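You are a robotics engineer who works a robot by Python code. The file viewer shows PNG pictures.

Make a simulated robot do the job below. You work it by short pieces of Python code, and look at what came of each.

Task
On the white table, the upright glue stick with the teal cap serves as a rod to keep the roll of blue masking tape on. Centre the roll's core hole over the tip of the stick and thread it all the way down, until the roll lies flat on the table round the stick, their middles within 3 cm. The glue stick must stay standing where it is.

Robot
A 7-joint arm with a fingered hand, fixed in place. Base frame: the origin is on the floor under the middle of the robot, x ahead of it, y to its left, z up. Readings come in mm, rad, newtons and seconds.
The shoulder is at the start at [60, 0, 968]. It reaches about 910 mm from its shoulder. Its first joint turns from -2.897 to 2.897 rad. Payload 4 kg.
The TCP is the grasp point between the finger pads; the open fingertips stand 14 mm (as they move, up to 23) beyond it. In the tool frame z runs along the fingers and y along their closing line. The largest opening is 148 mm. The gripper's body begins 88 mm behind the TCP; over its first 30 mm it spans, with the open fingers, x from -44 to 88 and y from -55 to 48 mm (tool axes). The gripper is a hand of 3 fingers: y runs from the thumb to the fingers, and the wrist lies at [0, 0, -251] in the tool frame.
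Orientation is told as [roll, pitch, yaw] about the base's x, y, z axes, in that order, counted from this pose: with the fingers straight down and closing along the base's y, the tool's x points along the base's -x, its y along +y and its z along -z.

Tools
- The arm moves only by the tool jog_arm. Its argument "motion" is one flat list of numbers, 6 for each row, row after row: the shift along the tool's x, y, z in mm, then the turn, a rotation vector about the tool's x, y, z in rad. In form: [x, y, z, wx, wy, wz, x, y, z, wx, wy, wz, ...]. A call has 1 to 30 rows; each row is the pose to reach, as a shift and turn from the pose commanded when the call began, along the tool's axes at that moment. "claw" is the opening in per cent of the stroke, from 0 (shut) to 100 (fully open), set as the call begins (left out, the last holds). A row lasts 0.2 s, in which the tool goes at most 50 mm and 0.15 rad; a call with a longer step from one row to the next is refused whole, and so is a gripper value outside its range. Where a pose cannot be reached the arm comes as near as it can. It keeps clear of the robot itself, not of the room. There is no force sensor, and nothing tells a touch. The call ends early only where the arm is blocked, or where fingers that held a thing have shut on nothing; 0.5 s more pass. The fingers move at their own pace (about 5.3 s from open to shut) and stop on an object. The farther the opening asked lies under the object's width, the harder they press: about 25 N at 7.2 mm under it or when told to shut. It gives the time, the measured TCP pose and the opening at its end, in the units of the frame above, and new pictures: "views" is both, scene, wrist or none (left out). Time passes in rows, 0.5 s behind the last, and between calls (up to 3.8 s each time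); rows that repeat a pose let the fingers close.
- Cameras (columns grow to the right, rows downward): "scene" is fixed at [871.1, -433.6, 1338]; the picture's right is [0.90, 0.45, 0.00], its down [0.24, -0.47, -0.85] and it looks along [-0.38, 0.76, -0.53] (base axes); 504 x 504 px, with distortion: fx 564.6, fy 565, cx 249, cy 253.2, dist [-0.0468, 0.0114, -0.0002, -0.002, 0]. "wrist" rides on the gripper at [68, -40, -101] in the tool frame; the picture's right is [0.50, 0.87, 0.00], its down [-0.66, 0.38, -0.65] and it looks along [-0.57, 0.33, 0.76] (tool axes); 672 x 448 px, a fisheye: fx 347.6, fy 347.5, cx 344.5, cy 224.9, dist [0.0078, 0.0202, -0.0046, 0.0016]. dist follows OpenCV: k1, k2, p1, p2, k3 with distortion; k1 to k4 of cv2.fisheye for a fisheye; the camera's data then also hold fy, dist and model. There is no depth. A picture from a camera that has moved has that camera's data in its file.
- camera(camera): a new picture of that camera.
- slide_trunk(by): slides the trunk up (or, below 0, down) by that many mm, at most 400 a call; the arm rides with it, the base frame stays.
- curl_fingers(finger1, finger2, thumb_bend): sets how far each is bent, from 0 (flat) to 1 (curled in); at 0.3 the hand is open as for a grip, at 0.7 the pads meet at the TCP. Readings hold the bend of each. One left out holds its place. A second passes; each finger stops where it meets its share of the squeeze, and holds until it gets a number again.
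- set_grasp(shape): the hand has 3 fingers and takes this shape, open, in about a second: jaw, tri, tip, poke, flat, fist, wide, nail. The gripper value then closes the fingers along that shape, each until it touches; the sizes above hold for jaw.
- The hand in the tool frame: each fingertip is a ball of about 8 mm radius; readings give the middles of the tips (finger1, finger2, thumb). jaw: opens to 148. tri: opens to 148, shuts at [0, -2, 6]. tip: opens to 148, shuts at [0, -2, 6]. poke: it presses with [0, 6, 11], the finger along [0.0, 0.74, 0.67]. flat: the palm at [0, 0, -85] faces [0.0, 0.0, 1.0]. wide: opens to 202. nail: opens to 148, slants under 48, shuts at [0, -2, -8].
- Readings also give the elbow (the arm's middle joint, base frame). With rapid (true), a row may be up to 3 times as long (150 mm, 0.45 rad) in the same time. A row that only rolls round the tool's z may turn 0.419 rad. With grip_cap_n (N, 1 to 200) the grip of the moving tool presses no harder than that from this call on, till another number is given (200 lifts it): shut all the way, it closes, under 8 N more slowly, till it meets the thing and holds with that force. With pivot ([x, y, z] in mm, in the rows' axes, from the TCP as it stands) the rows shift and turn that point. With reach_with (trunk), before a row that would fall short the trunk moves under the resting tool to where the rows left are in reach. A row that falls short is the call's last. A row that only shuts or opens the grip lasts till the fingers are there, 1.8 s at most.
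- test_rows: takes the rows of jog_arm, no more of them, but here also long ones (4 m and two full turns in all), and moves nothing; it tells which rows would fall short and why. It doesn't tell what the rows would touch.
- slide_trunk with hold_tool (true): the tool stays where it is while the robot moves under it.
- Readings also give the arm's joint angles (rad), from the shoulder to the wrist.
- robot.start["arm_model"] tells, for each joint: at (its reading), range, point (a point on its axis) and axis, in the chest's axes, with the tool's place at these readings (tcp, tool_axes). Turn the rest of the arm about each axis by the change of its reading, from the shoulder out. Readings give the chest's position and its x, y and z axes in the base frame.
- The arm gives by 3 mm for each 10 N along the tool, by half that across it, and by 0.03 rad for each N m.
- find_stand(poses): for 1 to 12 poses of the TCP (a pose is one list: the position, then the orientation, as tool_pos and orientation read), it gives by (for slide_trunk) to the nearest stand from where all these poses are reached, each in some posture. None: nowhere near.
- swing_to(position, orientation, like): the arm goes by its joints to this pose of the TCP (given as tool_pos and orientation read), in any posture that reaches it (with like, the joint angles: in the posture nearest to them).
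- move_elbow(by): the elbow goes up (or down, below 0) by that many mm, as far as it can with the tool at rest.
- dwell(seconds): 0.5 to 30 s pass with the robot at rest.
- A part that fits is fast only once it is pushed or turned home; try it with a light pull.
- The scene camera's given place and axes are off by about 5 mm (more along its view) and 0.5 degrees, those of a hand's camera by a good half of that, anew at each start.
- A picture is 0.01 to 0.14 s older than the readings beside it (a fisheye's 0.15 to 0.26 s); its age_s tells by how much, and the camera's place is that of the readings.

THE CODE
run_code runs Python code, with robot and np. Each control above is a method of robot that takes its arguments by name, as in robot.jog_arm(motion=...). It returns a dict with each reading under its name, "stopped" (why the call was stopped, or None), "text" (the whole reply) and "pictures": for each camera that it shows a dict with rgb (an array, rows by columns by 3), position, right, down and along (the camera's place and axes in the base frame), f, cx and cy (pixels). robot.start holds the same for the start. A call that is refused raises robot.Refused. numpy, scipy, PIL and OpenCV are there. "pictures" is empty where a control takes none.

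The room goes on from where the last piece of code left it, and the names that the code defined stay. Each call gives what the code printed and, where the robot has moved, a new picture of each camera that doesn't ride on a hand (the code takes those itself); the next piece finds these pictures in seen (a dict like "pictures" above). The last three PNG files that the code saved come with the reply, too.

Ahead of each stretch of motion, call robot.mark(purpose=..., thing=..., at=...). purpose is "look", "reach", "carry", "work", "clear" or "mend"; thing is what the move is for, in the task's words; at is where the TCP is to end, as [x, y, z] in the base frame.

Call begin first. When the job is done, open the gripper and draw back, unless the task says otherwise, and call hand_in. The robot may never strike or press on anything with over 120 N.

Request:
begin()

```text
The code runs in /workdir/runs/start0.
time: 0.0
tool_pos: [438.9, -15.3, 1100.2]
orientation: [-0.002, 0.0, -0.001]
finger_gap: 148.0
shape: jaw
bend: [0.3, 0.3, 0.3]
fingertips: [[70.4, 40.5, 6.3], [-71.2, 41.1, 6.2], [-0.1, -81.9, 6.3]]
joint angles: [0.024, 0.061, -0.017, 1.466, 0.002, 1.616, -1.613]
elbow: [114.4, -2.6, 1302.4]
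trunk travel left (down, up): [-403.0, 187.0]
chest position: [0.6, -1.7, 968.1]
chest axes: [[1.0, -0.0002, 0.0], [0.0002, 1.0, -0.0001], [0.0, 0.0001, 1.0]]
at 0 s; pictures: scene
```

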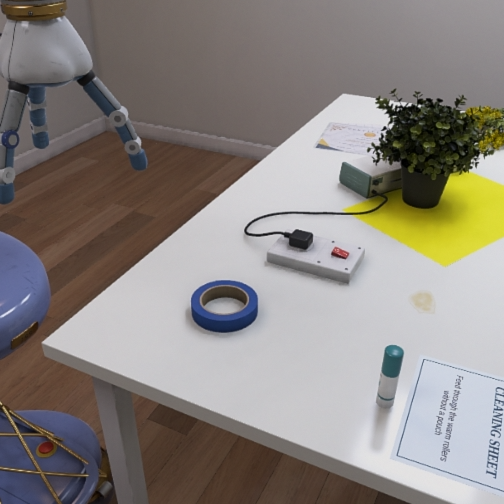

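```python
from PIL import Image
import cv2
print({k:v for k,v in robot.start.items() if k not in('pictures',)})
s=robot.camera(camera='scene'); w=robot.camera(camera='wrist')
S0=s['pictures']['scene']; W0=w['pictures']['wrist']
for P in (S0,W0): print({k:v for k,v in P.items() if k!='rgb'})
Image.fromarray(S0['rgb']).resize((1512,1512),Image.LANCZOS).save('s.png')
Image.fromarray(W0['rgb']).resize((1344,896),Image.LANCZOS).save('w.png')
```

```text
{'stopped': None, 'text': 'time: 0.0\ntool_pos: [438.9, -15.3, 1100.2]\norientation: [-0.002, 0.0, -0.001]\nfinger_gap: 148.0\nshape: jaw\nbend: [0.3, 0.3, 0.3]\nfingertips: [[70.4, 40.5, 6.3], [-71.2, 41.1, 6.2], [-0.1, -81.9, 6.3]]\njoint angles: [0.024, 0.061, -0.017, 1.466, 0.002, 1.616, -1.613]\nelbow: [114.4, -2.6, 1302.4]\ntrunk travel left (down, up): [-403.0, 187.0]\nchest position: [0.6, -1.7, 968.1]\nchest axes: [[1.0, -0.0002, 0.0], [0.0002, 1.0, -0.0001], [0.0, 0.0001, 1.0]]', 'time': 0.0, 'tool_pos': [438.9, -15.3, 1100.2], 'orientation': [-0.002, 0.0, -0.001], 'finger_gap': 148.0, 'shape': 'jaw', 'bend': [0.3, 0.3, 0.3], 'fingertips': [[70.4, 40.5, 6.3], [-71.2, 41.1, 6.2], [-0.1, -81.9, 6.3]], 'joint angles': [0.024, 0.061, -0.017, 1.466, 0.002, 1.616, -1.613], 'elbow': [114.4, -2.6, 1302.4], 'trunk travel left (down, up)': [-403.0, 187.0], 'chest position': [0.6, -1.7, 968.1], 'chest axes': [[1.0, -0.0002, 0.0], [0.0002, 1.0, -0.0001], [0.0, 0.0001, 1.0]], 'arm_model': {'at': [0.02374, 0.06074, -0.01763, 1.46555, 0.00105, 1.61548, -1.61181], 'range': [[-2.86234, 2.86234], [-1.46608, 2.05949], [-2.56563, 2.56563], [0.03491, 2.56563], [-2.86234, 2.86234], [-2.00713, 2.00713], [-3.00197, 3.00197]], 'point': [[60.0, -0.1, -161.7], [60.0, -0.1, 0.2], [66.1, -0.2, 101.0], [116.8, -2.1, 334.0], [218.5, -6.2, 375.1],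 [438.0, -15.3, 384.9], [438.0, -15.3, 314.9]], 'axis': [[0.0, 0.0001, -1.0], [0.0237, 0.9997, 0.0001], [0.0606, -0.0015, 0.9982], [0.0413, 0.9991, -0.001], [0.9982, -0.0412, 0.0446], [0.0412, 0.9992, 0.0], [-0.0001, 0.0, -1.0]], 'slides': [False, False, False, False, False, False, False], 'tcp': [437.9, -15.3, 134.2], 'tool_axes': [[-1.0, 0.0002, 0.0001], [0.0002, 1.0, 0.0], [-0.0001, 0.0, -1.0]]}}
{'position': array([ 871.1, -433.6, 1338. ]), 'right': array([0.8955, 0.4451, 0.    ]), 'down': array([ 0.2357, -0.4741, -0.8484]), 'along': array([-0.3776,  0.7597, -0.5294]), 'f': 564.6, 'cx': 249.0, 'cy': 253.2, 'fy': 565.0, 'dist': array([-0.0468,  0.0114, -0.0002, -0.002 ,  0.    ]), 'model': 'radial', 'age_s': 0.026}
{'position': array([ 370.4,  -53.5, 1203.7]), 'right': array([-0.5001,  0.866 , -0.0019]), 'down': array([0.6552, 0.3797, 0.6531]), 'along': array([ 0.5663,  0.3253, -0.7573]), 'f': 347.6, 'cx': 344.5, 'cy': 224.9, 'fy': 347.5, 'dist': array([ 0.0078,  0.0202, -0.0046,  0.0016]), 'model': 'fisheye', 'age_s': 0.217}
at 0 s; pictures: s.png, w.png
```

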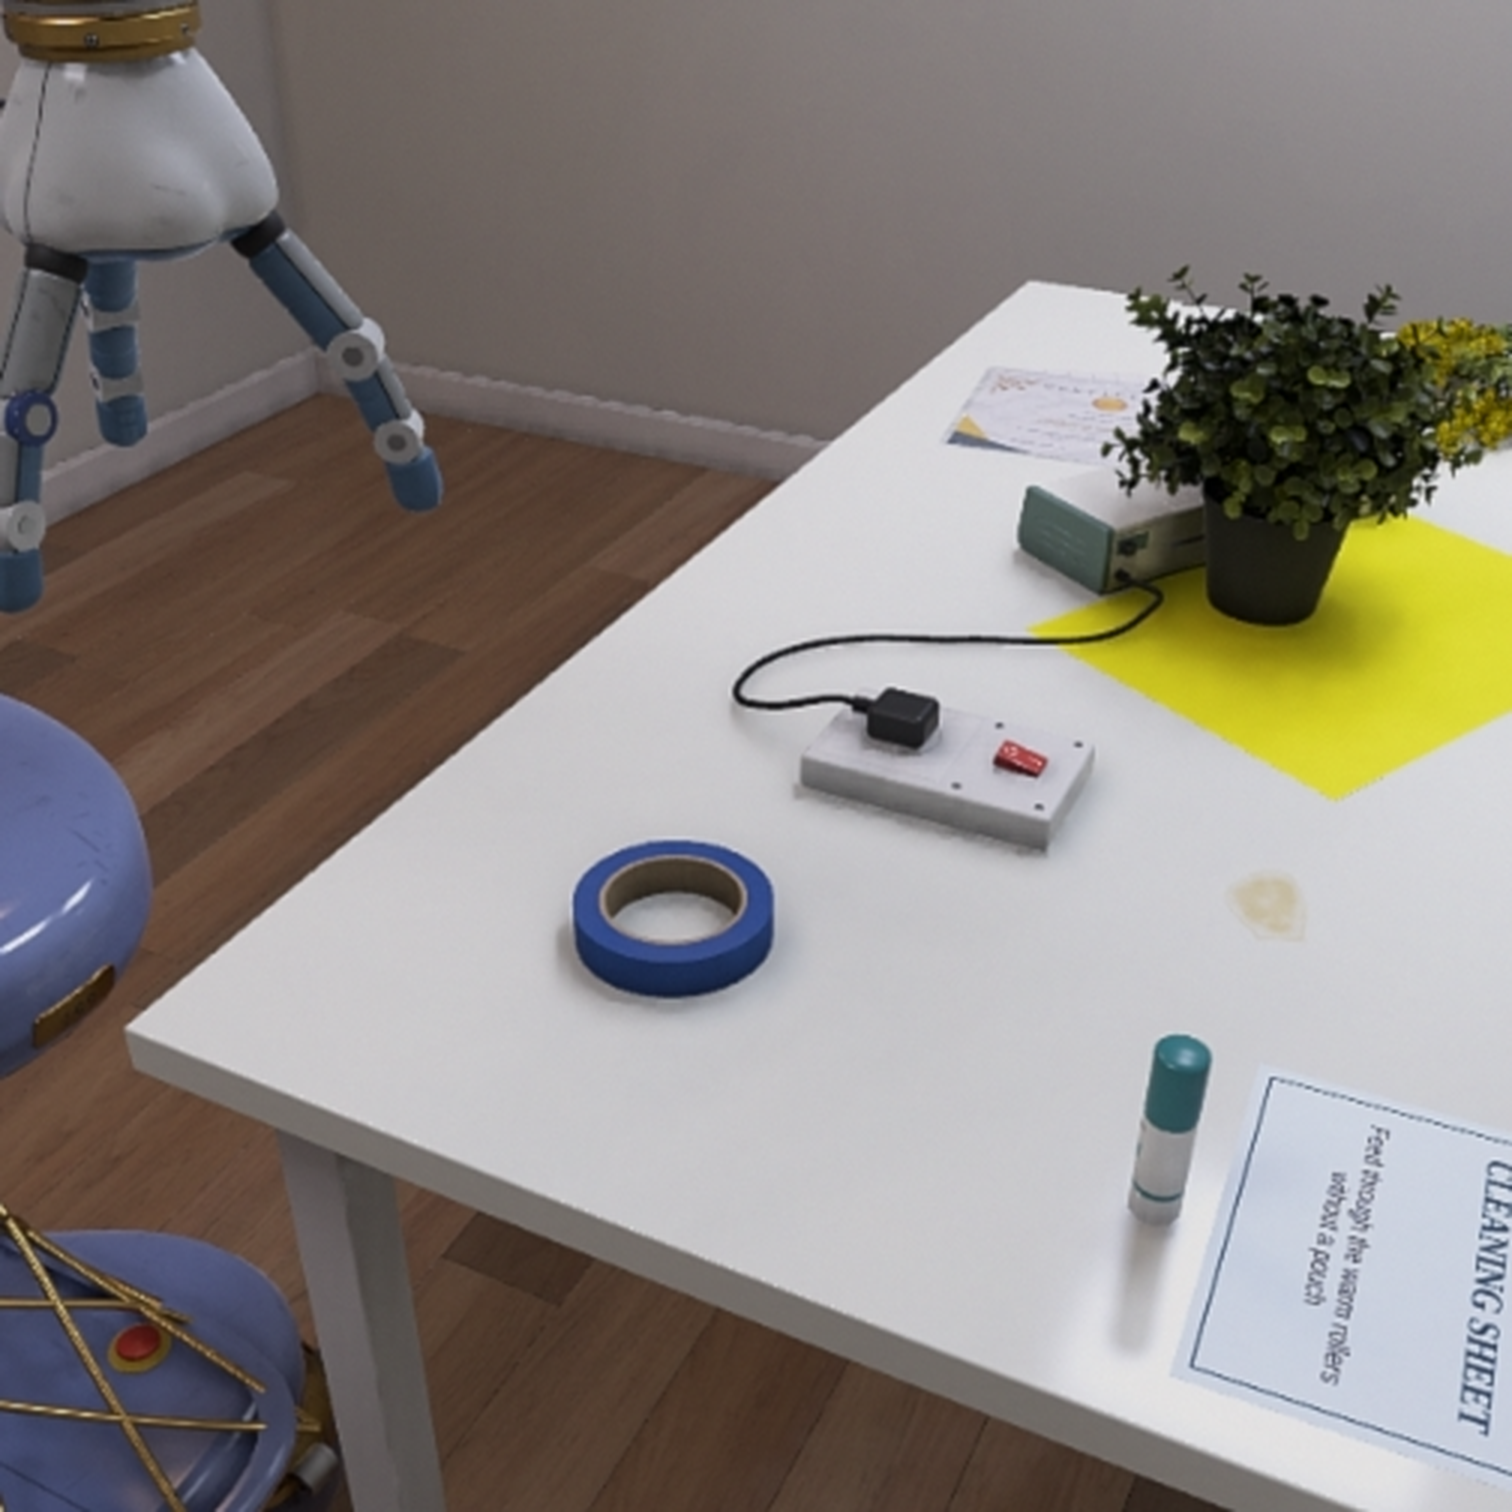

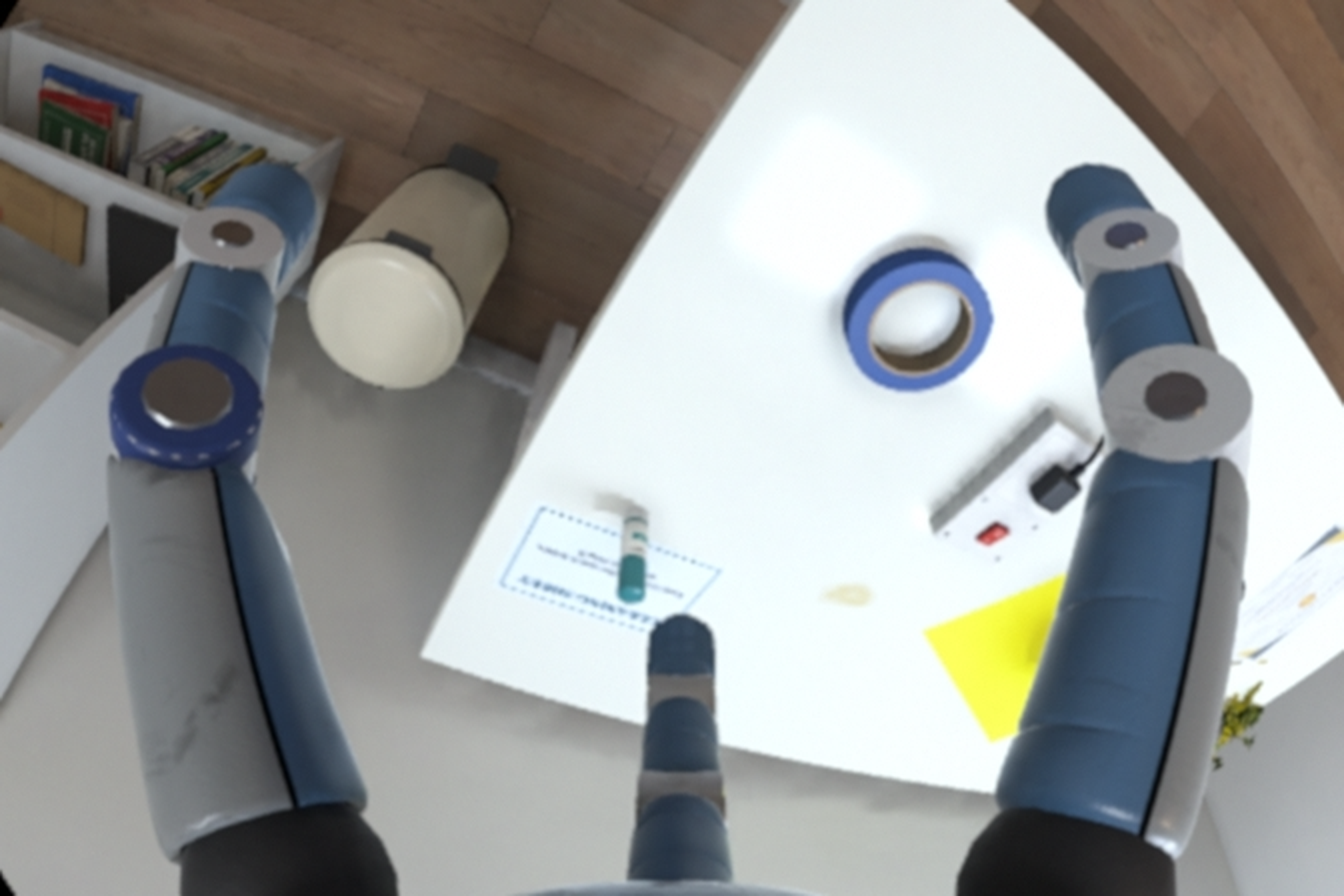

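```python
from scipy.spatial.transform import Rotation as Rot
from scipy.optimize import least_squares
def Kof(P): return np.array([[P['f'],0,P['cx']],[0,P['fy'],P['cy']],[0,0,1.]])
def Rof(P): return np.array([P['right'],P['down'],P['along']])
def ray(P,uv):
    uv=np.array(uv,float).reshape(-1,1,2)
    if P['model']=='fisheye': n=cv2.fisheye.undistortPoints(uv,Kof(P),np.array(P['dist'],float))
    else: n=cv2.undistortPoints(uv,Kof(P),np.array(P['dist'],float))
    n=n.reshape(-1,2); d=np.c_[n,np.ones(len(n))]@Rof(P)
    return d/np.linalg.norm(d,axis=1,keepdims=True)
def proj(P,X):
    c=(np.array(X,float).reshape(-1,3)-P['position'])@Rof(P).T
    if P['model']=='fisheye': u,_=cv2.fisheye.projectPoints(c.reshape(-1,1,3),np.zeros(3),np.zeros(3),Kof(P),np.array(P['dist'],float))
    else: u,_=cv2.projectPoints(c.reshape(-1,1,3),np.zeros(3),np.zeros(3),Kof(P),np.array(P['dist'],float))
    return u.reshape(-1,2)
def tri(obs):
    A=np.zeros((3,3));b=np.zeros(3);L=[]
    for P,uv in obs:
        d=ray(P,uv)[0];M=np.eye(3)-np.outer(d,d);A+=M;b+=M@P['position'];L.append((M,P['position']))
    x=np.linalg.solve(A,b);return x,[np.linalg.norm(M@(x-p)) for M,p in L]
def onz(P,uv,z):
    d=ray(P,uv);return P['position']+d*((z-P['position'][2])/d[:,2:3])
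def crop(P,box,k,name=None):
    im=Image.fromarray(P['rgb']).crop(box).resize(((box[2]-box[0])*k,(box[3]-box[1])*k),Image.BICUBIC)
    if name: im.save(name)
    return im
s3=lambda u,v:((u+.5)/3-.5,(v+.5)/3-.5); w2=lambda u,v:((u+.5)/2-.5,(v+.5)/2-.5)
for n,a,b in [('tape top',(674,900),(920,329)),('stick top',(1182,1050),(631,593)),('stick base',(1153,1210),(636,516)),('switch',(1020,757),(992,534)),('stain',(1268,905),(848,595)),('yellow',(1338,800),(925,632)),('sheet',(1271,1077),(720,570)),('sheet2',(1190,1367),(542,508))]:
    print(n,tri([(S0,s3(*a)),(W0,w2(*b))]))
im=Image.new('RGB',(1600,800))
im.paste(crop(S0,(185,266,265,346),10),(0,0)); im.paste(crop(S0,(350,336,430,416),10),(800,0)); im.save('a.png')
im=Image.new('RGB',(1600,800))
im.paste(crop(W0,(420,118,500,198),10),(0,0)); im.paste(crop(W0,(278,236,358,316),10),(800,0)); im.save('b.png')
```

```text
tape top (array([502.26410522, 215.57985274, 781.79593775]), [np.float64(1.2674744974433365), np.float64(1.2674744974433034)])
stick top (array([794.36092038, 135.08964817, 852.12962898]), [np.float64(1.431095379150678), np.float64(1.4310953791505776)])
stick base (array([795.7293155 , 133.75036879, 759.79774205]), [np.float64(0.7875012248136467), np.float64(0.787501224813609)])
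switch (array([628.33583811, 427.10331796, 790.00301715]), [np.float64(2.0993750882925575), np.float64(2.099375088292438)])
stain (array([793.73765904, 385.40481615, 761.20306132]), [np.float64(0.9306213468529968), np.float64(0.9306213468529628)])
yellow (array([810.13100829, 521.33887869, 757.97812659]), [np.float64(0.28431341319732584), np.float64(0.2843134131972598)])
sheet (array([825.14822819, 243.87714125, 759.89416846]), [np.float64(0.9779587368604233), np.float64(0.9779587368605187)])
sheet2 (array([832.31526461,  54.53930421, 759.56616157]), [np.float64(0.1733099763454838), np.float64(0.1733099763455359)])
at 0 s; pictures: a.png, b.png
```

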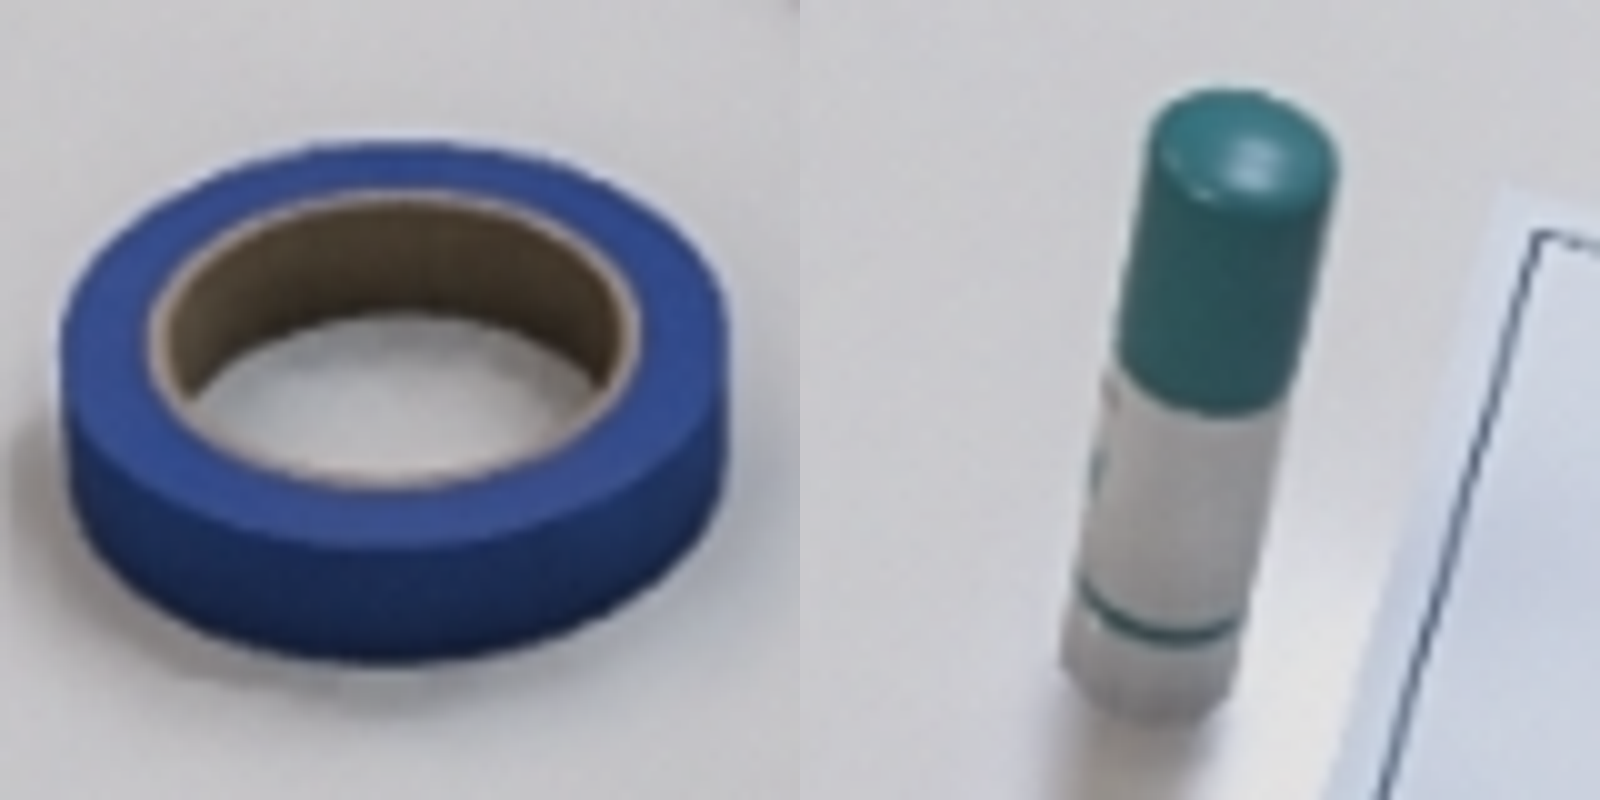

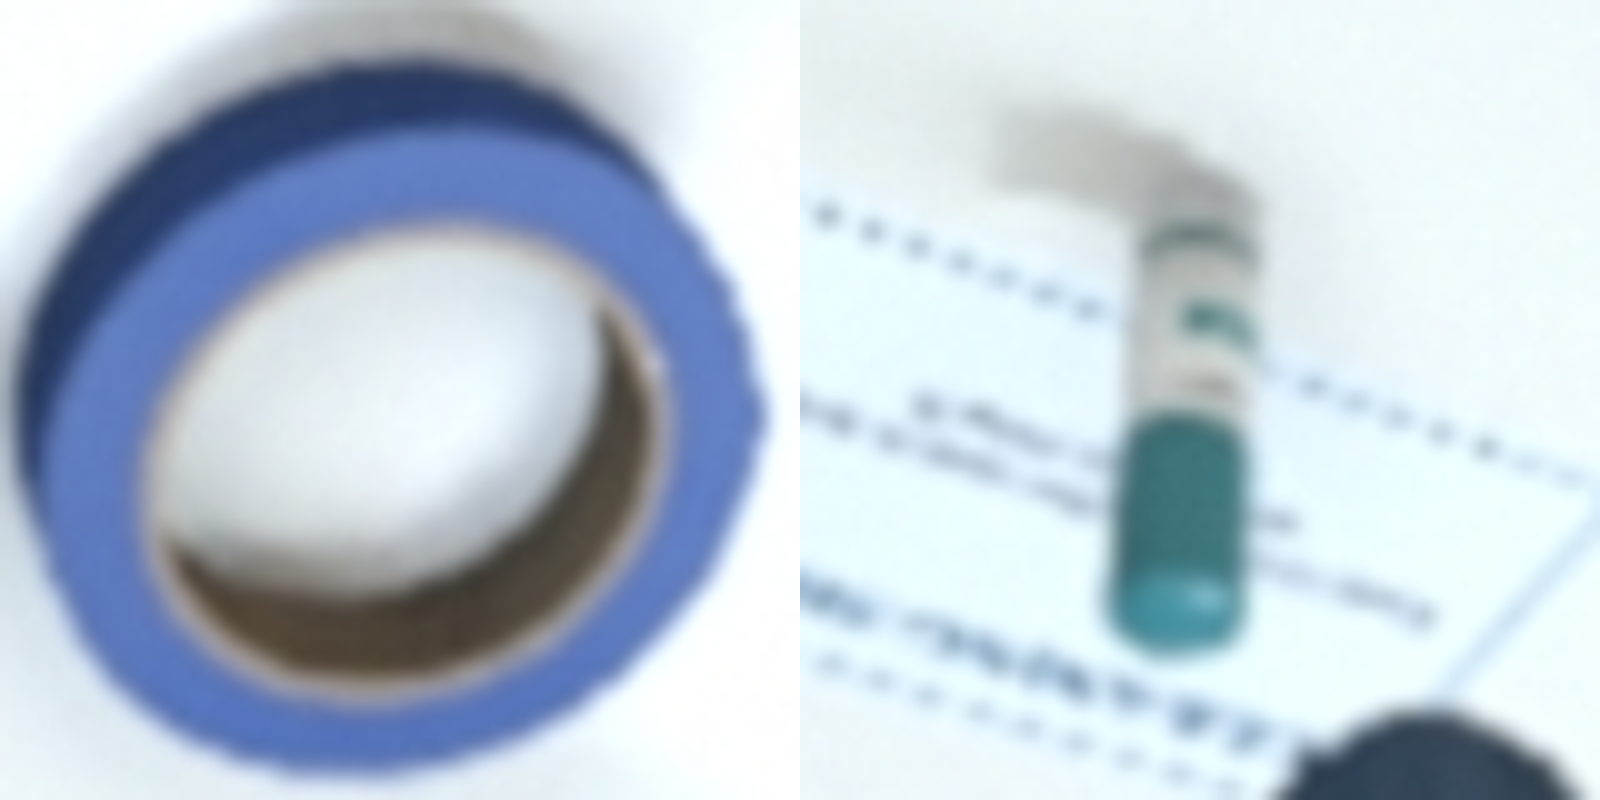

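```python
def c2p(pts,box,k,off=0): 
    p=np.array(pts,float); return np.c_[(p[:,0]-off+.5)/k-.5+box[0],(p[:,1]+.5)/k-.5+box[1]]
def circ(X):
    A=np.c_[2*X[:,0],2*X[:,1],np.ones(len(X))];s=np.linalg.lstsq(A,(X[:,:2]**2).sum(1),rcond=None)[0]
    r=np.sqrt(s[2]+s[0]**2+s[1]**2);return s[:2].round(1),round(r,1),np.round(np.linalg.norm(X[:,:2]-s[:2],axis=1)-r,1)
so=c2p([(60,350),(400,140),(730,340),(390,548),(200,178),(600,182),(200,512),(600,503)],(185,266),10)
si=c2p([(168,335),(400,200),(622,332),(390,474)],(185,266),10)
sb=c2p([(390,665),(200,625),(600,615),(100,545),(700,530)],(185,266),10)
wo=c2p([(42,500),(460,124),(765,415),(350,778),(200,222),(650,200),(110,690),(650,650)],(420,118),10)
for z in (780,783,786):
    print(z,circ(onz(S0,so,z)),circ(onz(S0,si,z)),circ(onz(W0,wo,z)))
for z in (756,759,762): print(z,np.linalg.norm(onz(S0,sb,z)[:,:2]-circ(onz(S0,so,783))[0],axis=1))
X=onz(S0,c2p([(1147,150),(1338,165)],(350,336),10,800),850);print(X,np.linalg.norm(X[0]-X[1]))
for yaw in (0,0.5,-0.5,1.0,-1.0,1.57,-1.57):
    print(yaw,robot.find_stand(poses=[[502,216,778,0,0,yaw],[795,134,778,0,0,yaw],[795,134,900,0,0,yaw]])['text'])
```

```text
780 (array([499.6, 221. ]), np.float64(55.9), array([-0.8,  0.4, -0.4,  0.4,  1. , -0.8, -0.5,  0.7])) (array([499.5, 221.4]), np.float64(37.7), array([-0.2,  0.2, -0.2,  0.2])) (array([502.4, 216.8]), np.float64(55.4), array([-0.2,  1.2,  0.8, -0.2, -0.8, -0.9,  0.7, -0.6]))
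783 (array([501.6, 217.5]), np.float64(55.6), array([-0.8,  0.4, -0.4,  0.4,  1. , -0.8, -0.5,  0.7])) (array([501.5, 217.9]), np.float64(37.5), array([-0.2,  0.2, -0.2,  0.2])) (array([501.4, 214.9]), np.float64(55.0), array([-0.2,  1.1,  0.8, -0.2, -0.8, -0.9,  0.7, -0.6]))
786 (array([503.5, 214. ]), np.float64(55.3), array([-0.8,  0.3, -0.4,  0.4,  1. , -0.8, -0.5,  0.7])) (array([503.5, 214.3]), np.float64(37.3), array([-0.2,  0.2, -0.2,  0.2])) (array([500.5, 213. ]), np.float64(54.6), array([-0.2,  1.1,  0.7, -0.2, -0.8, -0.9,  0.7, -0.6]))
756 [51.8823162  51.76052258 52.04207768 52.65513949 53.23612339]
759 [55.47048099 54.54710459 54.88271444 53.88721926 54.55344061]
762 [59.05908805 57.43123035 57.81429099 55.34916684 56.09265278]
[[783.78754683 132.68176138 850.        ]
 [806.66860715 140.67813667 850.        ]] 24.23808860692473
0 by: None
0.5 by: None
-0.5 by: None
1.0 by: None
-1.0 by: None
1.57 by: None
-1.57 by: None
at 0 s; pictures: scene
```

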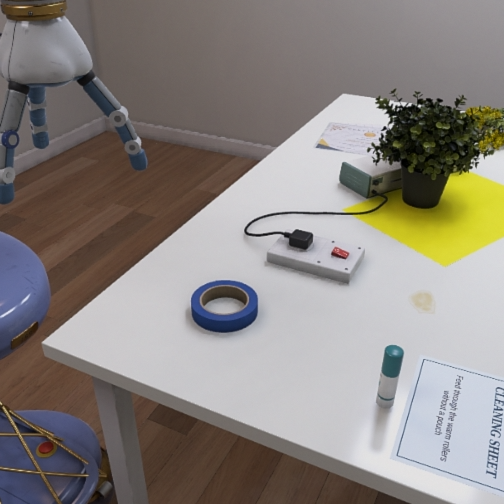

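```python
R0=np.diag([-1.,1,-1])
def Rtool(o): return Rot.from_euler('xyz',o).as_matrix()@R0
def ori(R): return Rot.from_matrix(R@R0.T).as_euler('xyz')
st=robot.start;p0=np.array(st['tool_pos']);Rt=Rtool(st['orientation'])
def onplane(P,uv,p,n):
    d=ray(P,uv)[0];return P['position']+d*((p-P['position'])@n/(d@n))
def fing(P,uv,er,off,p0,Rt):
    er=np.array(er,float);n=Rt@np.cross(er,[0,0,1]);n*=np.sign((P['position']-p0)@n)
    X=Rt.T@(onplane(P,uv,p0+n*off,n)-p0);return round(X@er,1),round(X[2],1)
e2=[-.866,.5,0];e1=[.866,.5,0];et=[0,-1,0]
for n,uv,off in [('base',(260,235),0),('pip',(352,356),10),('dip',(397,442),9),('tip',(416,487),0)]: print('f2',n,fing(S0,s3(*uv),e2,off,p0,Rt))
for n,uv,off in [('pip',(187,393),11),('dip',(232,234),10),('tip',(268,208),0),('base',(275,840),0)]: print('th',n,fing(W0,w2(*uv),et,off,p0,Rt))
for n,uv,off in [('pip',(1175,395),11),('pipL',(1102,400),10),('pipR',(1251,400),10),('dip',(1125,235),10),('dipL',(1075,240),9),('dipR',(1178,236),9),('tip',(1095,210),0),('base',(1075,835),0)]: print('f1',n,fing(W0,w2(*uv),e1,off,p0,Rt))
tips=np.array(st['fingertips'])@Rt.T+p0
print(proj(S0,tips)*3+1,proj(W0,tips)*2+.5)
print(Rt.T@(W0['position']-p0))
crop(S0,(0,0,170,220),6,'a.png')
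```

```text
f2 base (np.float64(38.1), np.float64(-89.2))
f2 pip (np.float64(65.4), np.float64(-50.3))
f2 dip (np.float64(77.2), np.float64(-18.6))
f2 tip (np.float64(80.8), np.float64(2.3))
th pip (np.float64(67.0), np.float64(-53.1))
th dip (np.float64(79.5), np.float64(-21.8))
th tip (np.float64(85.9), np.float64(3.9))
th base (np.float64(41.4), np.float64(-89.5))
f1 pip (np.float64(66.5), np.float64(-53.1))
f1 pipL (np.float64(59.5), np.float64(-48.4))
f1 pipR (np.float64(73.9), np.float64(-57.3))
f1 dip (np.float64(77.9), np.float64(-21.0))
f1 dipL (np.float64(71.9), np.float64(-15.7))
f1 dipR (np.float64(84.6), np.float64(-24.9))
f1 tip (np.float64(84.4), np.float64(4.1))
f1 base (np.float64(40.7), np.float64(-88.4))
[[127.66461497 435.47901209]
 [420.97514593 496.95093852]
 [ 18.88736569 593.44435736]] [[1074.80649606  211.00804135]
 [ 685.61444222  630.81475099]
 [ 292.20370761  211.10482275]]
[  68.46176576  -38.47540421 -103.42325609]
at 0 s; pictures: a.png
```

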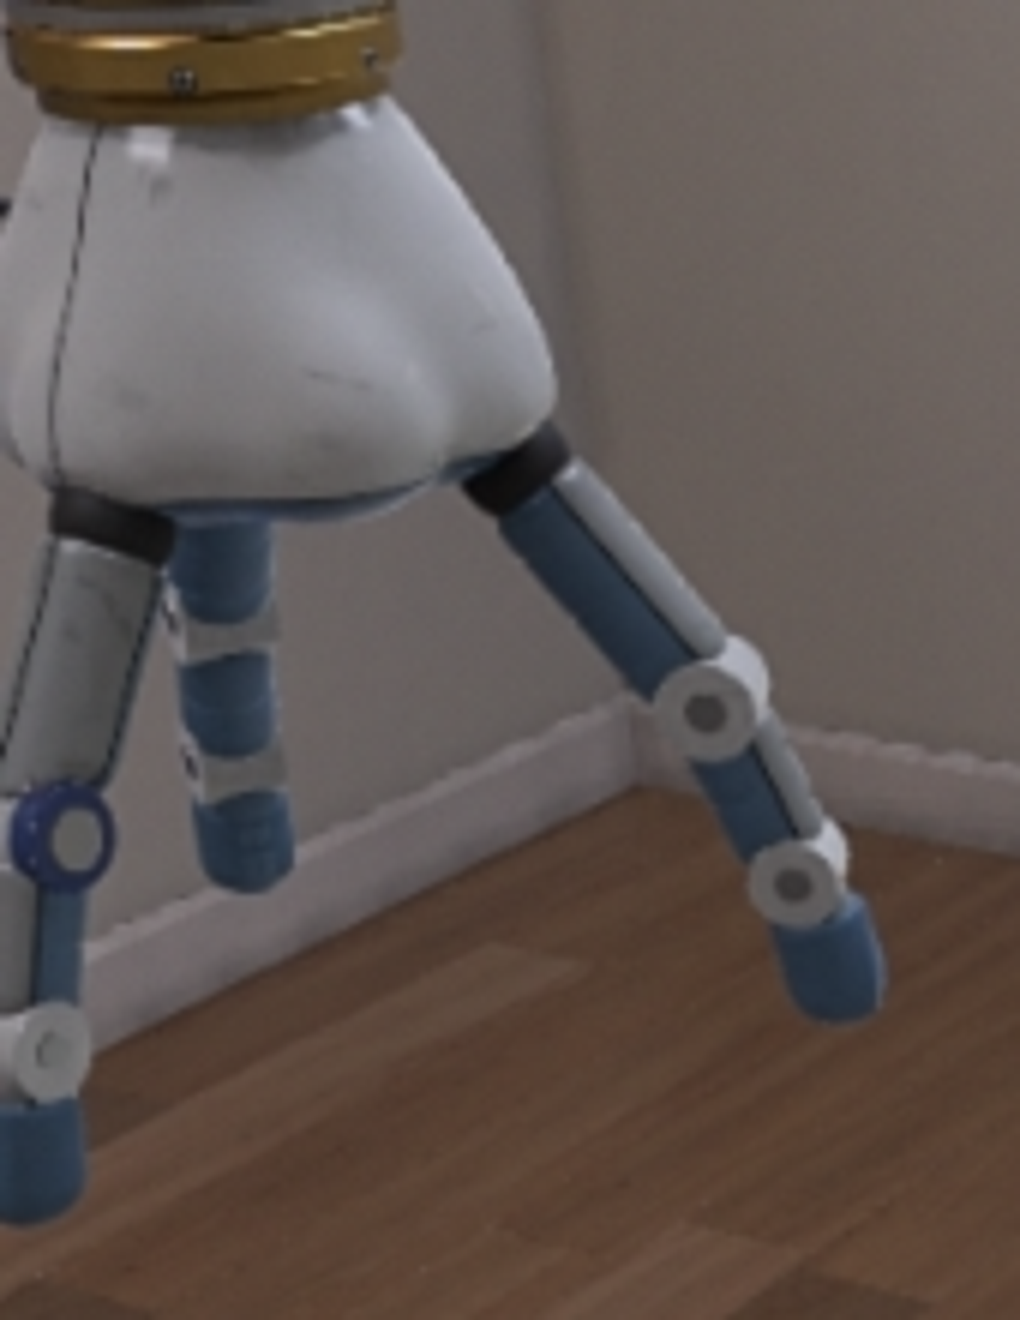

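```python
from scipy.spatial.transform import Slerp
cmd={'p':np.array([438.3,-15.0,1101.7]),'R':R0.copy()}
def rows_of(poses):
    out=[]
    for p,R in poses: out+=list(cmd['R'].T@(np.array(p)-cmd['p']))+list(Rot.from_matrix(cmd['R'].T@R).as_rotvec())
    return [float(x) for x in out]
def run(poses,**kw):
    r=robot.jog_arm(motion=rows_of(poses),**kw);cmd['p']=np.array(poses[-1][0],float);cmd['R']=poses[-1][1].copy();print(r['text']);return r
ease=lambda t:t*t*(3-2*t)
def line(p,R,n):
    sl=Slerp([0,1],Rot.from_matrix([cmd['R'],R]));return [(cmd['p']+(np.array(p)-cmd['p'])*ease(i/n),sl(ease(i/n)).as_matrix()) for i in range(1,n+1)]
def Rg(az,tilt):
    a,t=np.radians([az,tilt]);u=np.array([np.cos(a),np.sin(a),0]);k=np.array([0,0,1.])
    z=u*np.sin(t)-k*np.cos(t);y=-u*np.cos(t)-k*np.sin(t);return np.c_[np.cross(y,z),y,z],u
C=np.array([502,215.5,0]);G=np.array([795,134.5,0]);Z=np.array([0,0,1.])
for az in (-5,-10,-15,-20,-30):
    R,u=Rg(az,22)
    ps=[(C-u*61+Z*850,R),(C-u*61+Z*778,R),(C-u*61+Z*900,R),(G-u*70+Z*900,R),(G-u*66+Z*778,R)]
    print(az,ori(R),robot.test_rows(motion=rows_of(ps))['text'])
```

```text
-5 [-0.38397244  0.          1.48352986] every row is in reach
fingertips at the last pose, as now bent (base frame): [[687.0, 72.0, 757.0], [700.0, 214.0, 757.0], [807.0, 133.0, 803.0]]
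-10 [-3.83972435e-01  2.22044605e-16  1.39626340e+00] every row is in reach
fingertips at the last pose, as now bent (base frame): [[682.0, 82.0, 757.0], [707.0, 222.0, 757.0], [807.0, 132.0, 803.0]]
-15 [-3.83972435e-01  2.22044605e-16  1.30899694e+00] every row is in reach
fingertips at the last pose, as now bent (base frame): [[678.0, 92.0, 757.0], [715.0, 229.0, 757.0], [806.0, 131.0, 803.0]]
-20 [-0.38397244  0.          1.22173048] every row is in reach
fingertips at the last pose, as now bent (base frame): [[675.0, 102.0, 757.0], [723.0, 236.0, 757.0], [806.0, 130.0, 803.0]]
-30 [-0.38397244  0.          1.04719755] every row is in reach
fingertips at the last pose, as now bent (base frame): [[671.0, 124.0, 757.0], [742.0, 247.0, 757.0], [805.0, 128.0, 803.0]]
at 0 s; pictures: scene
```

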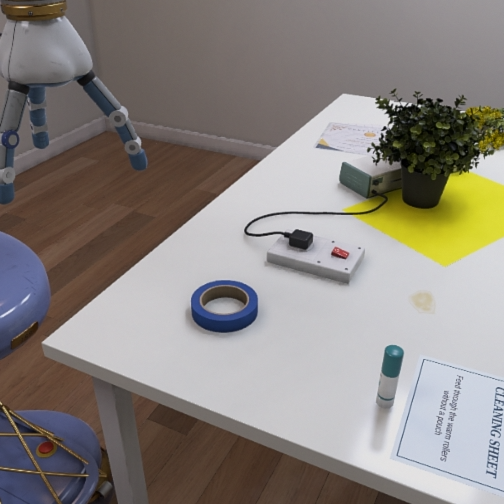

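```python
am=st['arm_model'];q0=np.array(am['at']);rng=np.array(am['range'])
def fk(q):
    R=np.eye(3);t=np.zeros(3)
    for i in range(7):
        a=np.array(am['axis'][i]);p=np.array(am['point'][i]);Ri=Rot.from_rotvec(a*(q[i]-q0[i])).as_matrix()
        t=t+R@(p-Ri@p);R=R@Ri
    return R@np.array(am['tcp'])+t+[0,0,968],R@np.array(am['tool_axes']).T
def ik(p,R,q):
    def f(x):
        a,B=fk(x);return np.r_[a-p,300*Rot.from_matrix(B@R.T).as_rotvec(),2*(x-q)]
    return least_squares(f,q,bounds=(rng[:,0],rng[:,1])).x
np.set_printoptions(precision=2,suppress=True)
for az in (-10,-15,-20):
    R,u=Rg(az,22);q=q0.copy()
    for p,Ri in line(C-u*61+Z*850,R,8): q=ik(p,Ri,q)
    for p in (C-u*61+Z*778,G-u*70+Z*900,G-u*66+Z*778): q=ik(p,R,q);print(az,q)
```

```text
-10 [-0.56  0.42  0.16  2.14 -0.87  0.48 -1.51]
-10 [-0.09  0.86  0.4   0.97 -0.55  1.06 -2.45]
-10 [-0.1   0.99  0.34  1.1  -0.62  0.81 -2.35]
-15 [-0.56  0.45  0.18  2.1  -0.85  0.54 -1.43]
-15 [-0.13  0.89  0.39  0.91 -0.58  1.11 -2.36]
-15 [-0.14  1.01  0.33  1.05 -0.64  0.86 -2.25]
-20 [-0.57  0.47  0.2   2.06 -0.83  0.59 -1.36]
-20 [-0.17  0.92  0.37  0.83 -0.59  1.17 -2.27]
-20 [-0.17  1.04  0.32  0.99 -0.65  0.91 -2.16]
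at 0 s; pictures: none, as the robot has not moved
```

```python
RG,u=Rg(-10,22)
robot.mark(purpose='reach',thing='roll of blue masking tape',at=[float(x) for x in C-u*61+Z*778])
r=run(line(C-u*65+Z*830,RG,17),claw=42,views='both')
S1,W1=r['pictures']['scene'],r['pictures']['wrist'];r1=r
print(cmd['p'])
Image.fromarray(W1['rgb']).resize((1344,896),Image.LANCZOS).save('w.png')
crop(S1,(100,160,300,360),6,'s.png')
```

```text
time: 3.9
tool_pos: [437.7, 227.5, 831.1]
orientation: [-0.387, -0.002, 1.399]
finger_gap: 62.9
shape: jaw
bend: [0.53, 0.53, 0.53]
fingertips: [[34.1, 18.9, 5.3], [-34.0, 18.9, 5.8], [0.0, -39.6, 5.9]]
joint angles: [-0.449, 0.302, 0.293, 2.122, -0.723, 0.6, -1.669]
elbow: [174.0, 68.5, 1278.2]
joints allow a turn about the tool's z of: [6.283, -1.571]
trunk travel left (down, up): [-403.0, 187.0]
chest position: [0.5, -1.7, 968.1]
chest axes: [[1.0, 0.0, 0.0001], [0.0, 1.0, -0.0001], [-0.0001, 0.0001, 1.0]]
[437.99 226.79 830.  ]
at 4 s; pictures: scene, w.png, s.png
```

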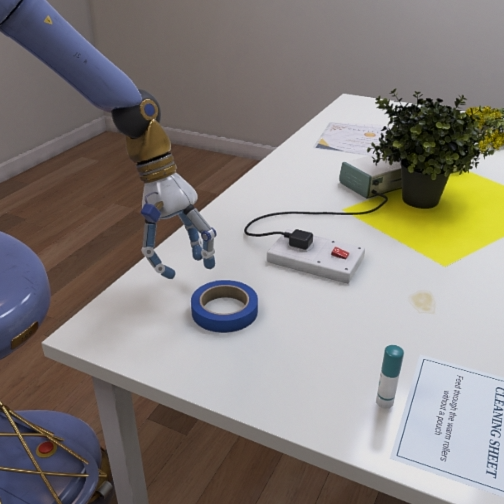

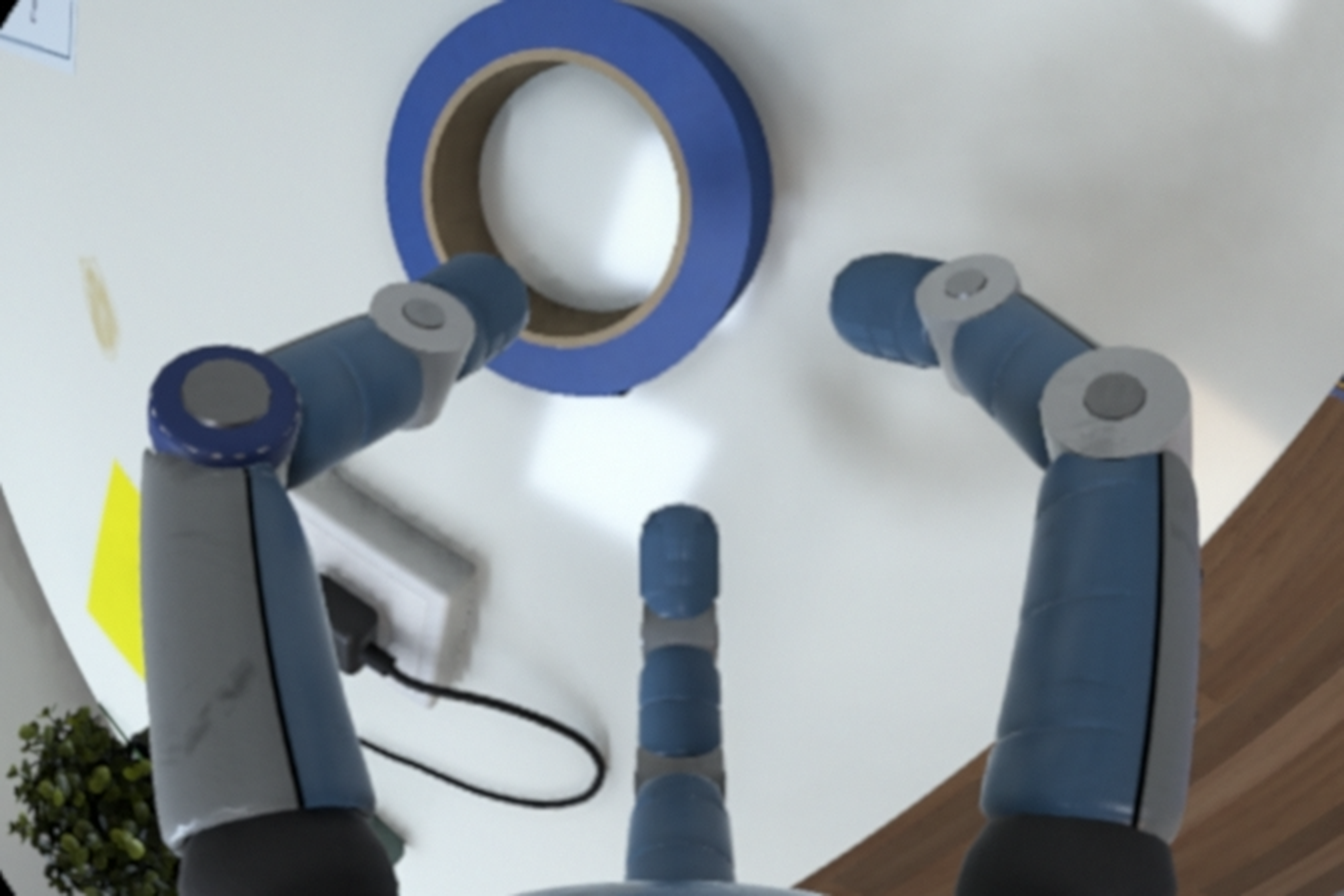

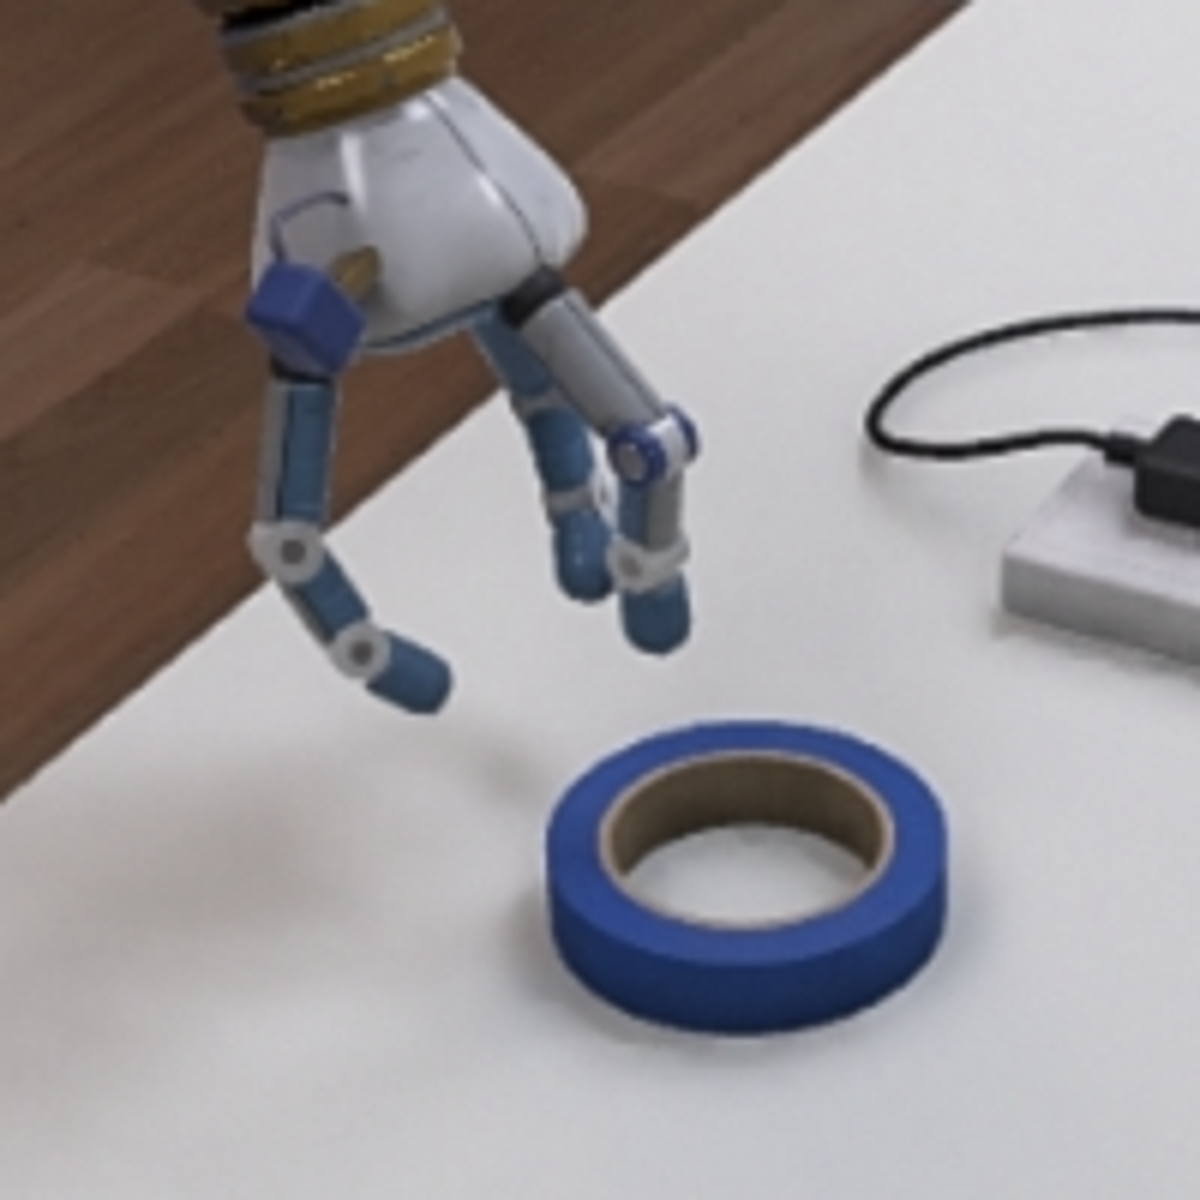

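```python
p1=np.array(r1['tool_pos']);R1=Rtool(r1['orientation'])
camT=np.array([68.4,-39.5,-101.])
print(R1.T@(W1['position']-p1), Rof(W1)@R1, Rof(W0)@Rt, Rof(W1)@RG)
pc=W1['position']-R1@camT
for n,uv,off in [('pip',(227,393),11),('dip',(423,313),10)]: print('th',n,fing(W1,w2(*uv),et,off,pc,R1))
for n,uv,off in [('pip',(1114,395),11),('dip',(965,283),10)]: print('f1',n,fing(W1,w2(*uv),e1,off,pc,R1))
print(proj(W1,np.array(r1['fingertips'])@R1.T+pc)*2+.5, (proj(S1,np.array(r1['fingertips'])@R1.T+p1)-[100,160]+.5)*6)
W=lambda L:np.array([w2(*a) for a in L])
wo1=W([(386,190),(405,105),(450,32),(400,262),(510,385),(570,395),(660,372),(725,312),(751,220),(730,120),(680,48)])
wi1=W([(431,190),(460,103),(550,54),(630,90),(681,205),(655,290),(565,337)])
wb1=W([(480,185),(505,100),(600,311),(540,296)]);wbo=W([(773,195),(755,110),(700,40),(760,265)])
for z in (780,783,786): print(z,circ(onz(W1,wo1,z)),circ(onz(W1,wi1,z)))
for z in (756,759,762): print(z,circ(onz(W1,wb1,z)),np.linalg.norm(onz(W1,wbo,z)[:,:2]-circ(onz(W1,wo1,783))[0],axis=1))
```

```text
[  69.02  -38.06 -101.37] [[ 0.5   0.87 -0.  ]
 [-0.66  0.38 -0.65]
 [-0.56  0.33  0.76]] [[ 0.5   0.87  0.  ]
 [-0.65  0.38 -0.65]
 [-0.57  0.33  0.76]] [[ 0.5   0.87  0.  ]
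 [-0.66  0.38 -0.65]
 [-0.57  0.33  0.76]]
th pip (np.float64(64.4), np.float64(-47.8))
th dip (np.float64(49.4), np.float64(-17.8))
f1 pip (np.float64(60.3), np.float64(-46.3))
f1 dip (np.float64(53.0), np.float64(-12.3))
[[876.84 310.61]
 [686.92 536.49]
 [497.08 312.01]] [[433.79 688.32]
 [596.92 582.1 ]
 [664.2  631.6 ]]
780 (array([500.8, 222.1]), np.float64(55.3), array([ 0.2, -1.4,  0.7,  0.5,  1. , -0.8, -1.1,  0.5,  0.6, -0.1, -0.2])) (array([500.8, 220.6]), np.float64(38.0), array([ 0.1, -0.5,  0.6, -0.2, -0.1, -0. ,  0.1]))
783 (array([499.4, 220.9]), np.float64(54.3), array([ 0.2, -1.4,  0.7,  0.4,  1. , -0.8, -1.1,  0.5,  0.6, -0.1, -0.2])) (array([499.4, 219.4]), np.float64(37.3), array([ 0.1, -0.5,  0.6, -0.2, -0.1, -0. ,  0.1]))
786 (array([497.9, 219.8]), np.float64(53.2), array([ 0.2, -1.4,  0.7,  0.4,  1. , -0.8, -1.1,  0.5,  0.6, -0.1, -0.2])) (array([497.9, 218.3]), np.float64(36.6), array([ 0.1, -0.5,  0.6, -0.2, -0.1, -0. ,  0.1]))
756 (array([501. , 221.2]), np.float64(37.9), array([-0.5,  0.3, -0.4,  0.6])) [54.05 54.15 54.27 54.38]
759 (array([499.7, 220.2]), np.float64(37.3), array([-0.5,  0.3, -0.4,  0.6])) [54.71 54.84 54.7  54.78]
762 (array([498.4, 219.2]), np.float64(36.7), array([-0.5,  0.3, -0.4,  0.6])) [55.37 55.54 55.15 55.2 ]
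at 4 s; pictures: none, as the robot has not moved
```

```python
C=np.array([499.7,219.8,0]);TZ=758.5
def Rh(az,tilt):
    V,u=Rg(az,tilt);return V@Rot.from_euler('z',60,degrees=True).as_matrix(),u
for tilt in (10,11,12,13,14,16):
    R,uu=Rh(10.5,tilt)
    for off in (35,44):
        P=[[float(x) for x in list(G-uu*off+Z*z)+list(ori(R))] for z in (782,895)]
        print(tilt,off,robot.find_stand(poses=P)['text'])
R,uu=Rh(10.5,14);print(ori(R))
print(robot.test_rows(motion=rows_of([(G-uu*44+Z*895,R),(G-uu*40+Z*782,R)]))['text'])
for az in (25,35,50):
    R,uu=Rh(az,14);print(az,ori(R),Rot.from_matrix(RG.T@R).as_rotvec(),ik(C-uu*35+Z*783,R,np.array(r1['joint angles'])))
```

```text
10 35 by: None
10 44 by: None
11 35 by: None
11 44 by: None
12 35 by: None
12 44 by: None
13 35 by: None
13 44 by: None
14 35 by: None
14 44 by: None
16 35 by: None
16 44 by: None
[-0.12 -0.21  0.72]
every row is in reach
fingertips at the last pose, as now bent (base frame): [[720.0, 120.0, 767.0], [770.0, 164.0, 781.0], [782.0, 97.0, 781.0]]
25 [-0.12 -0.21  0.97] [-0.21 -0.1   0.46] [-0.14  0.45  0.38  2.07 -0.41  0.44 -1.7 ]
35 [-0.12 -0.21  1.15] [-0.23 -0.14  0.29] [-0.01  0.47  0.49  2.06 -0.41  0.45 -1.92]
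50 [-0.12 -0.21  1.41] [-0.26 -0.21  0.04] [ 0.17  0.53  0.66  2.03 -0.43  0.49 -2.22]
at 4 s; pictures: scene
```

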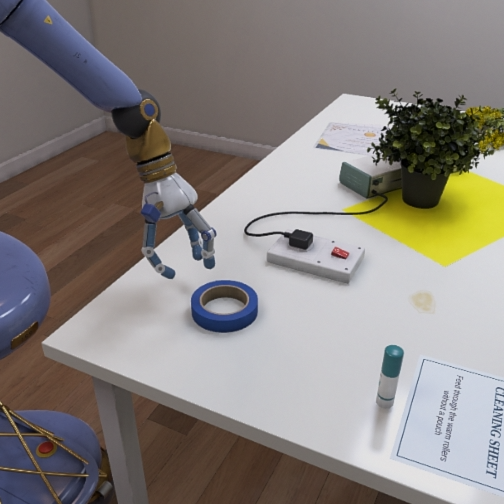

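```python
R,uu=Rh(10.5,14)
for z in (895,782):
    for off in (15,25,30,35,44,55,65,80):
        p=G-uu*off+Z*z;wr=p-251*R[:,2]-[60,0,968]
        print(z,off,round(np.hypot(*wr[:2])),round(np.linalg.norm(wr)),robot.find_stand(poses=[[float(x) for x in list(p)+list(ori(R))]])['text'],'|',robot.test_rows(motion=rows_of([(G-uu*100+Z*z,R),(p,R)]))['text'].split('fingertips')[0].replace('\n',' '))
```

```text
895 15 671 693 by: None | would fall short: row 2 (row 2: the arm is stretched; short by 29.0 mm and 0.0 rad; no clear posture reaches the last pose from here; it does with the tool turned by [0.332, -0.401, 0.07] rad about the base axes; with reach_with the robot looks for a place from which the rows are in reach) 
895 25 661 683 by: None | would fall short: row 2 (row 2: the arm is stretched; short by 19.0 mm and 0.0 rad; the last pose is in reach with the trunk moved by 100.0 mm; with reach_with the robot looks for a place from which the rows are in reach) 
895 30 656 678 by: None | would fall short: row 2 (row 2: the arm is stretched; short by 14.0 mm and 0.0 rad; the last pose is in reach with the trunk moved by 100.0 mm; with reach_with the robot looks for a place from which the rows are in reach) 
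895 35 651 673 by: None | would fall short: row 2 (row 2: the arm is stretched; short by 9.0 mm and 0.0 rad; the last pose is in reach with the trunk moved by 50.0 mm; with reach_with the robot looks for a place from which the rows are in reach) 
895 44 642 665 by: None | every row is in reach 
895 55 631 654 by: None | every row is in reach 
895 65 621 644 by: 100.0 | every row is in reach 
895 80 606 630 by: 100.0 | every row is in reach 
782 15 671 674 by: None | would fall short: row 2 (row 2: the arm is stretched; short by 9.0 mm and 0.0 rad; no clear posture reaches the last pose from here; it does with the tool turned by [-0.017, -0.262, -0.017] rad about the base axes; with reach_with the robot looks for a place from which the rows are in reach) 
782 25 661 664 by: None | every row is in reach 
782 30 656 659 by: None | every row is in reach 
782 35 651 654 by: None | every row is in reach 
782 44 642 645 by: None | every row is in reach 
782 55 631 634 by: None | every row is in reach 
782 65 621 624 by: 0.0 | every row is in reach 
782 80 606 609 by: 0.0 | every row is in reach
at 4 s; pictures: scene
```

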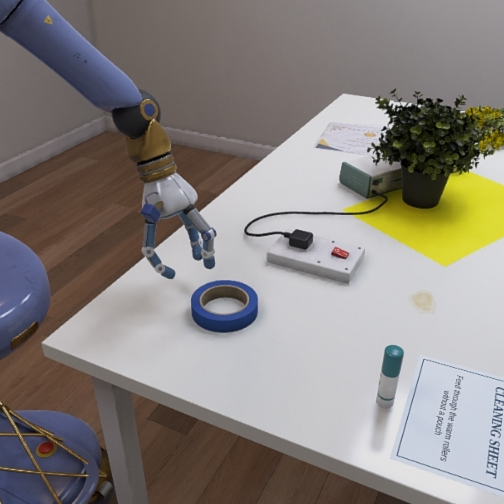

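```python
TILT=14.5
RP,up=Rh(35,TILT)
robot.mark(purpose='reach',thing='roll of blue masking tape',at=[float(x) for x in C-up*33+Z*783.5])
r=robot.curl_fingers(finger2=0.675,thumb_bend=0.675);print(r['bend'],r['fingertips'])
r=run(line(C-up*30.5+Z*809,RP,6),views='both');r2=r
S2,W2=r['pictures']['scene'],robot.camera(camera='wrist')['pictures']['wrist']
print(cmd['p'],np.array(r['fingertips'])@Rtool(r['orientation']).T+r['tool_pos'])
Image.fromarray(W2['rgb']).resize((1344,896),Image.LANCZOS).save('w.png')
crop(S2,(150,220,280,350),9,'s.png')
```

```text
[0.53, 0.66, 0.67] [[34.1, 18.9, 5.3], [-14.1, 7.5, 6.3], [0.1, -13.5, 6.5]]
time: 6.6
tool_pos: [473.2, 202.4, 808.7]
orientation: [-0.129, -0.221, 1.149]
finger_gap: 32.1
shape: fingers
bend: [0.53, 0.67, 0.67]
fingertips: [[34.1, 18.9, 5.3], [-12.3, 6.8, 5.8], [0.1, -13.5, 6.5]]
joint angles: [-0.049, 0.4, 0.447, 2.042, -0.271, 0.496, -2.04]
elbow: [221.2, 25.0, 1268.4]
joints allow a turn about the tool's z of: [6.283, -1.745]
trunk travel left (down, up): [-403.0, 187.0]
chest position: [0.6, -1.8, 968.1]
chest axes: [[1.0, 0.0, 0.0], [0.0, 1.0, 0.0], [0.0, 0.0, 1.0]]
[474.72 202.31 809.  ] [[443.79 180.98 793.72]
 [473.24 217.13 804.93]
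 [486.56 197.43 804.08]]
at 7 s; pictures: scene, w.png, s.png
```

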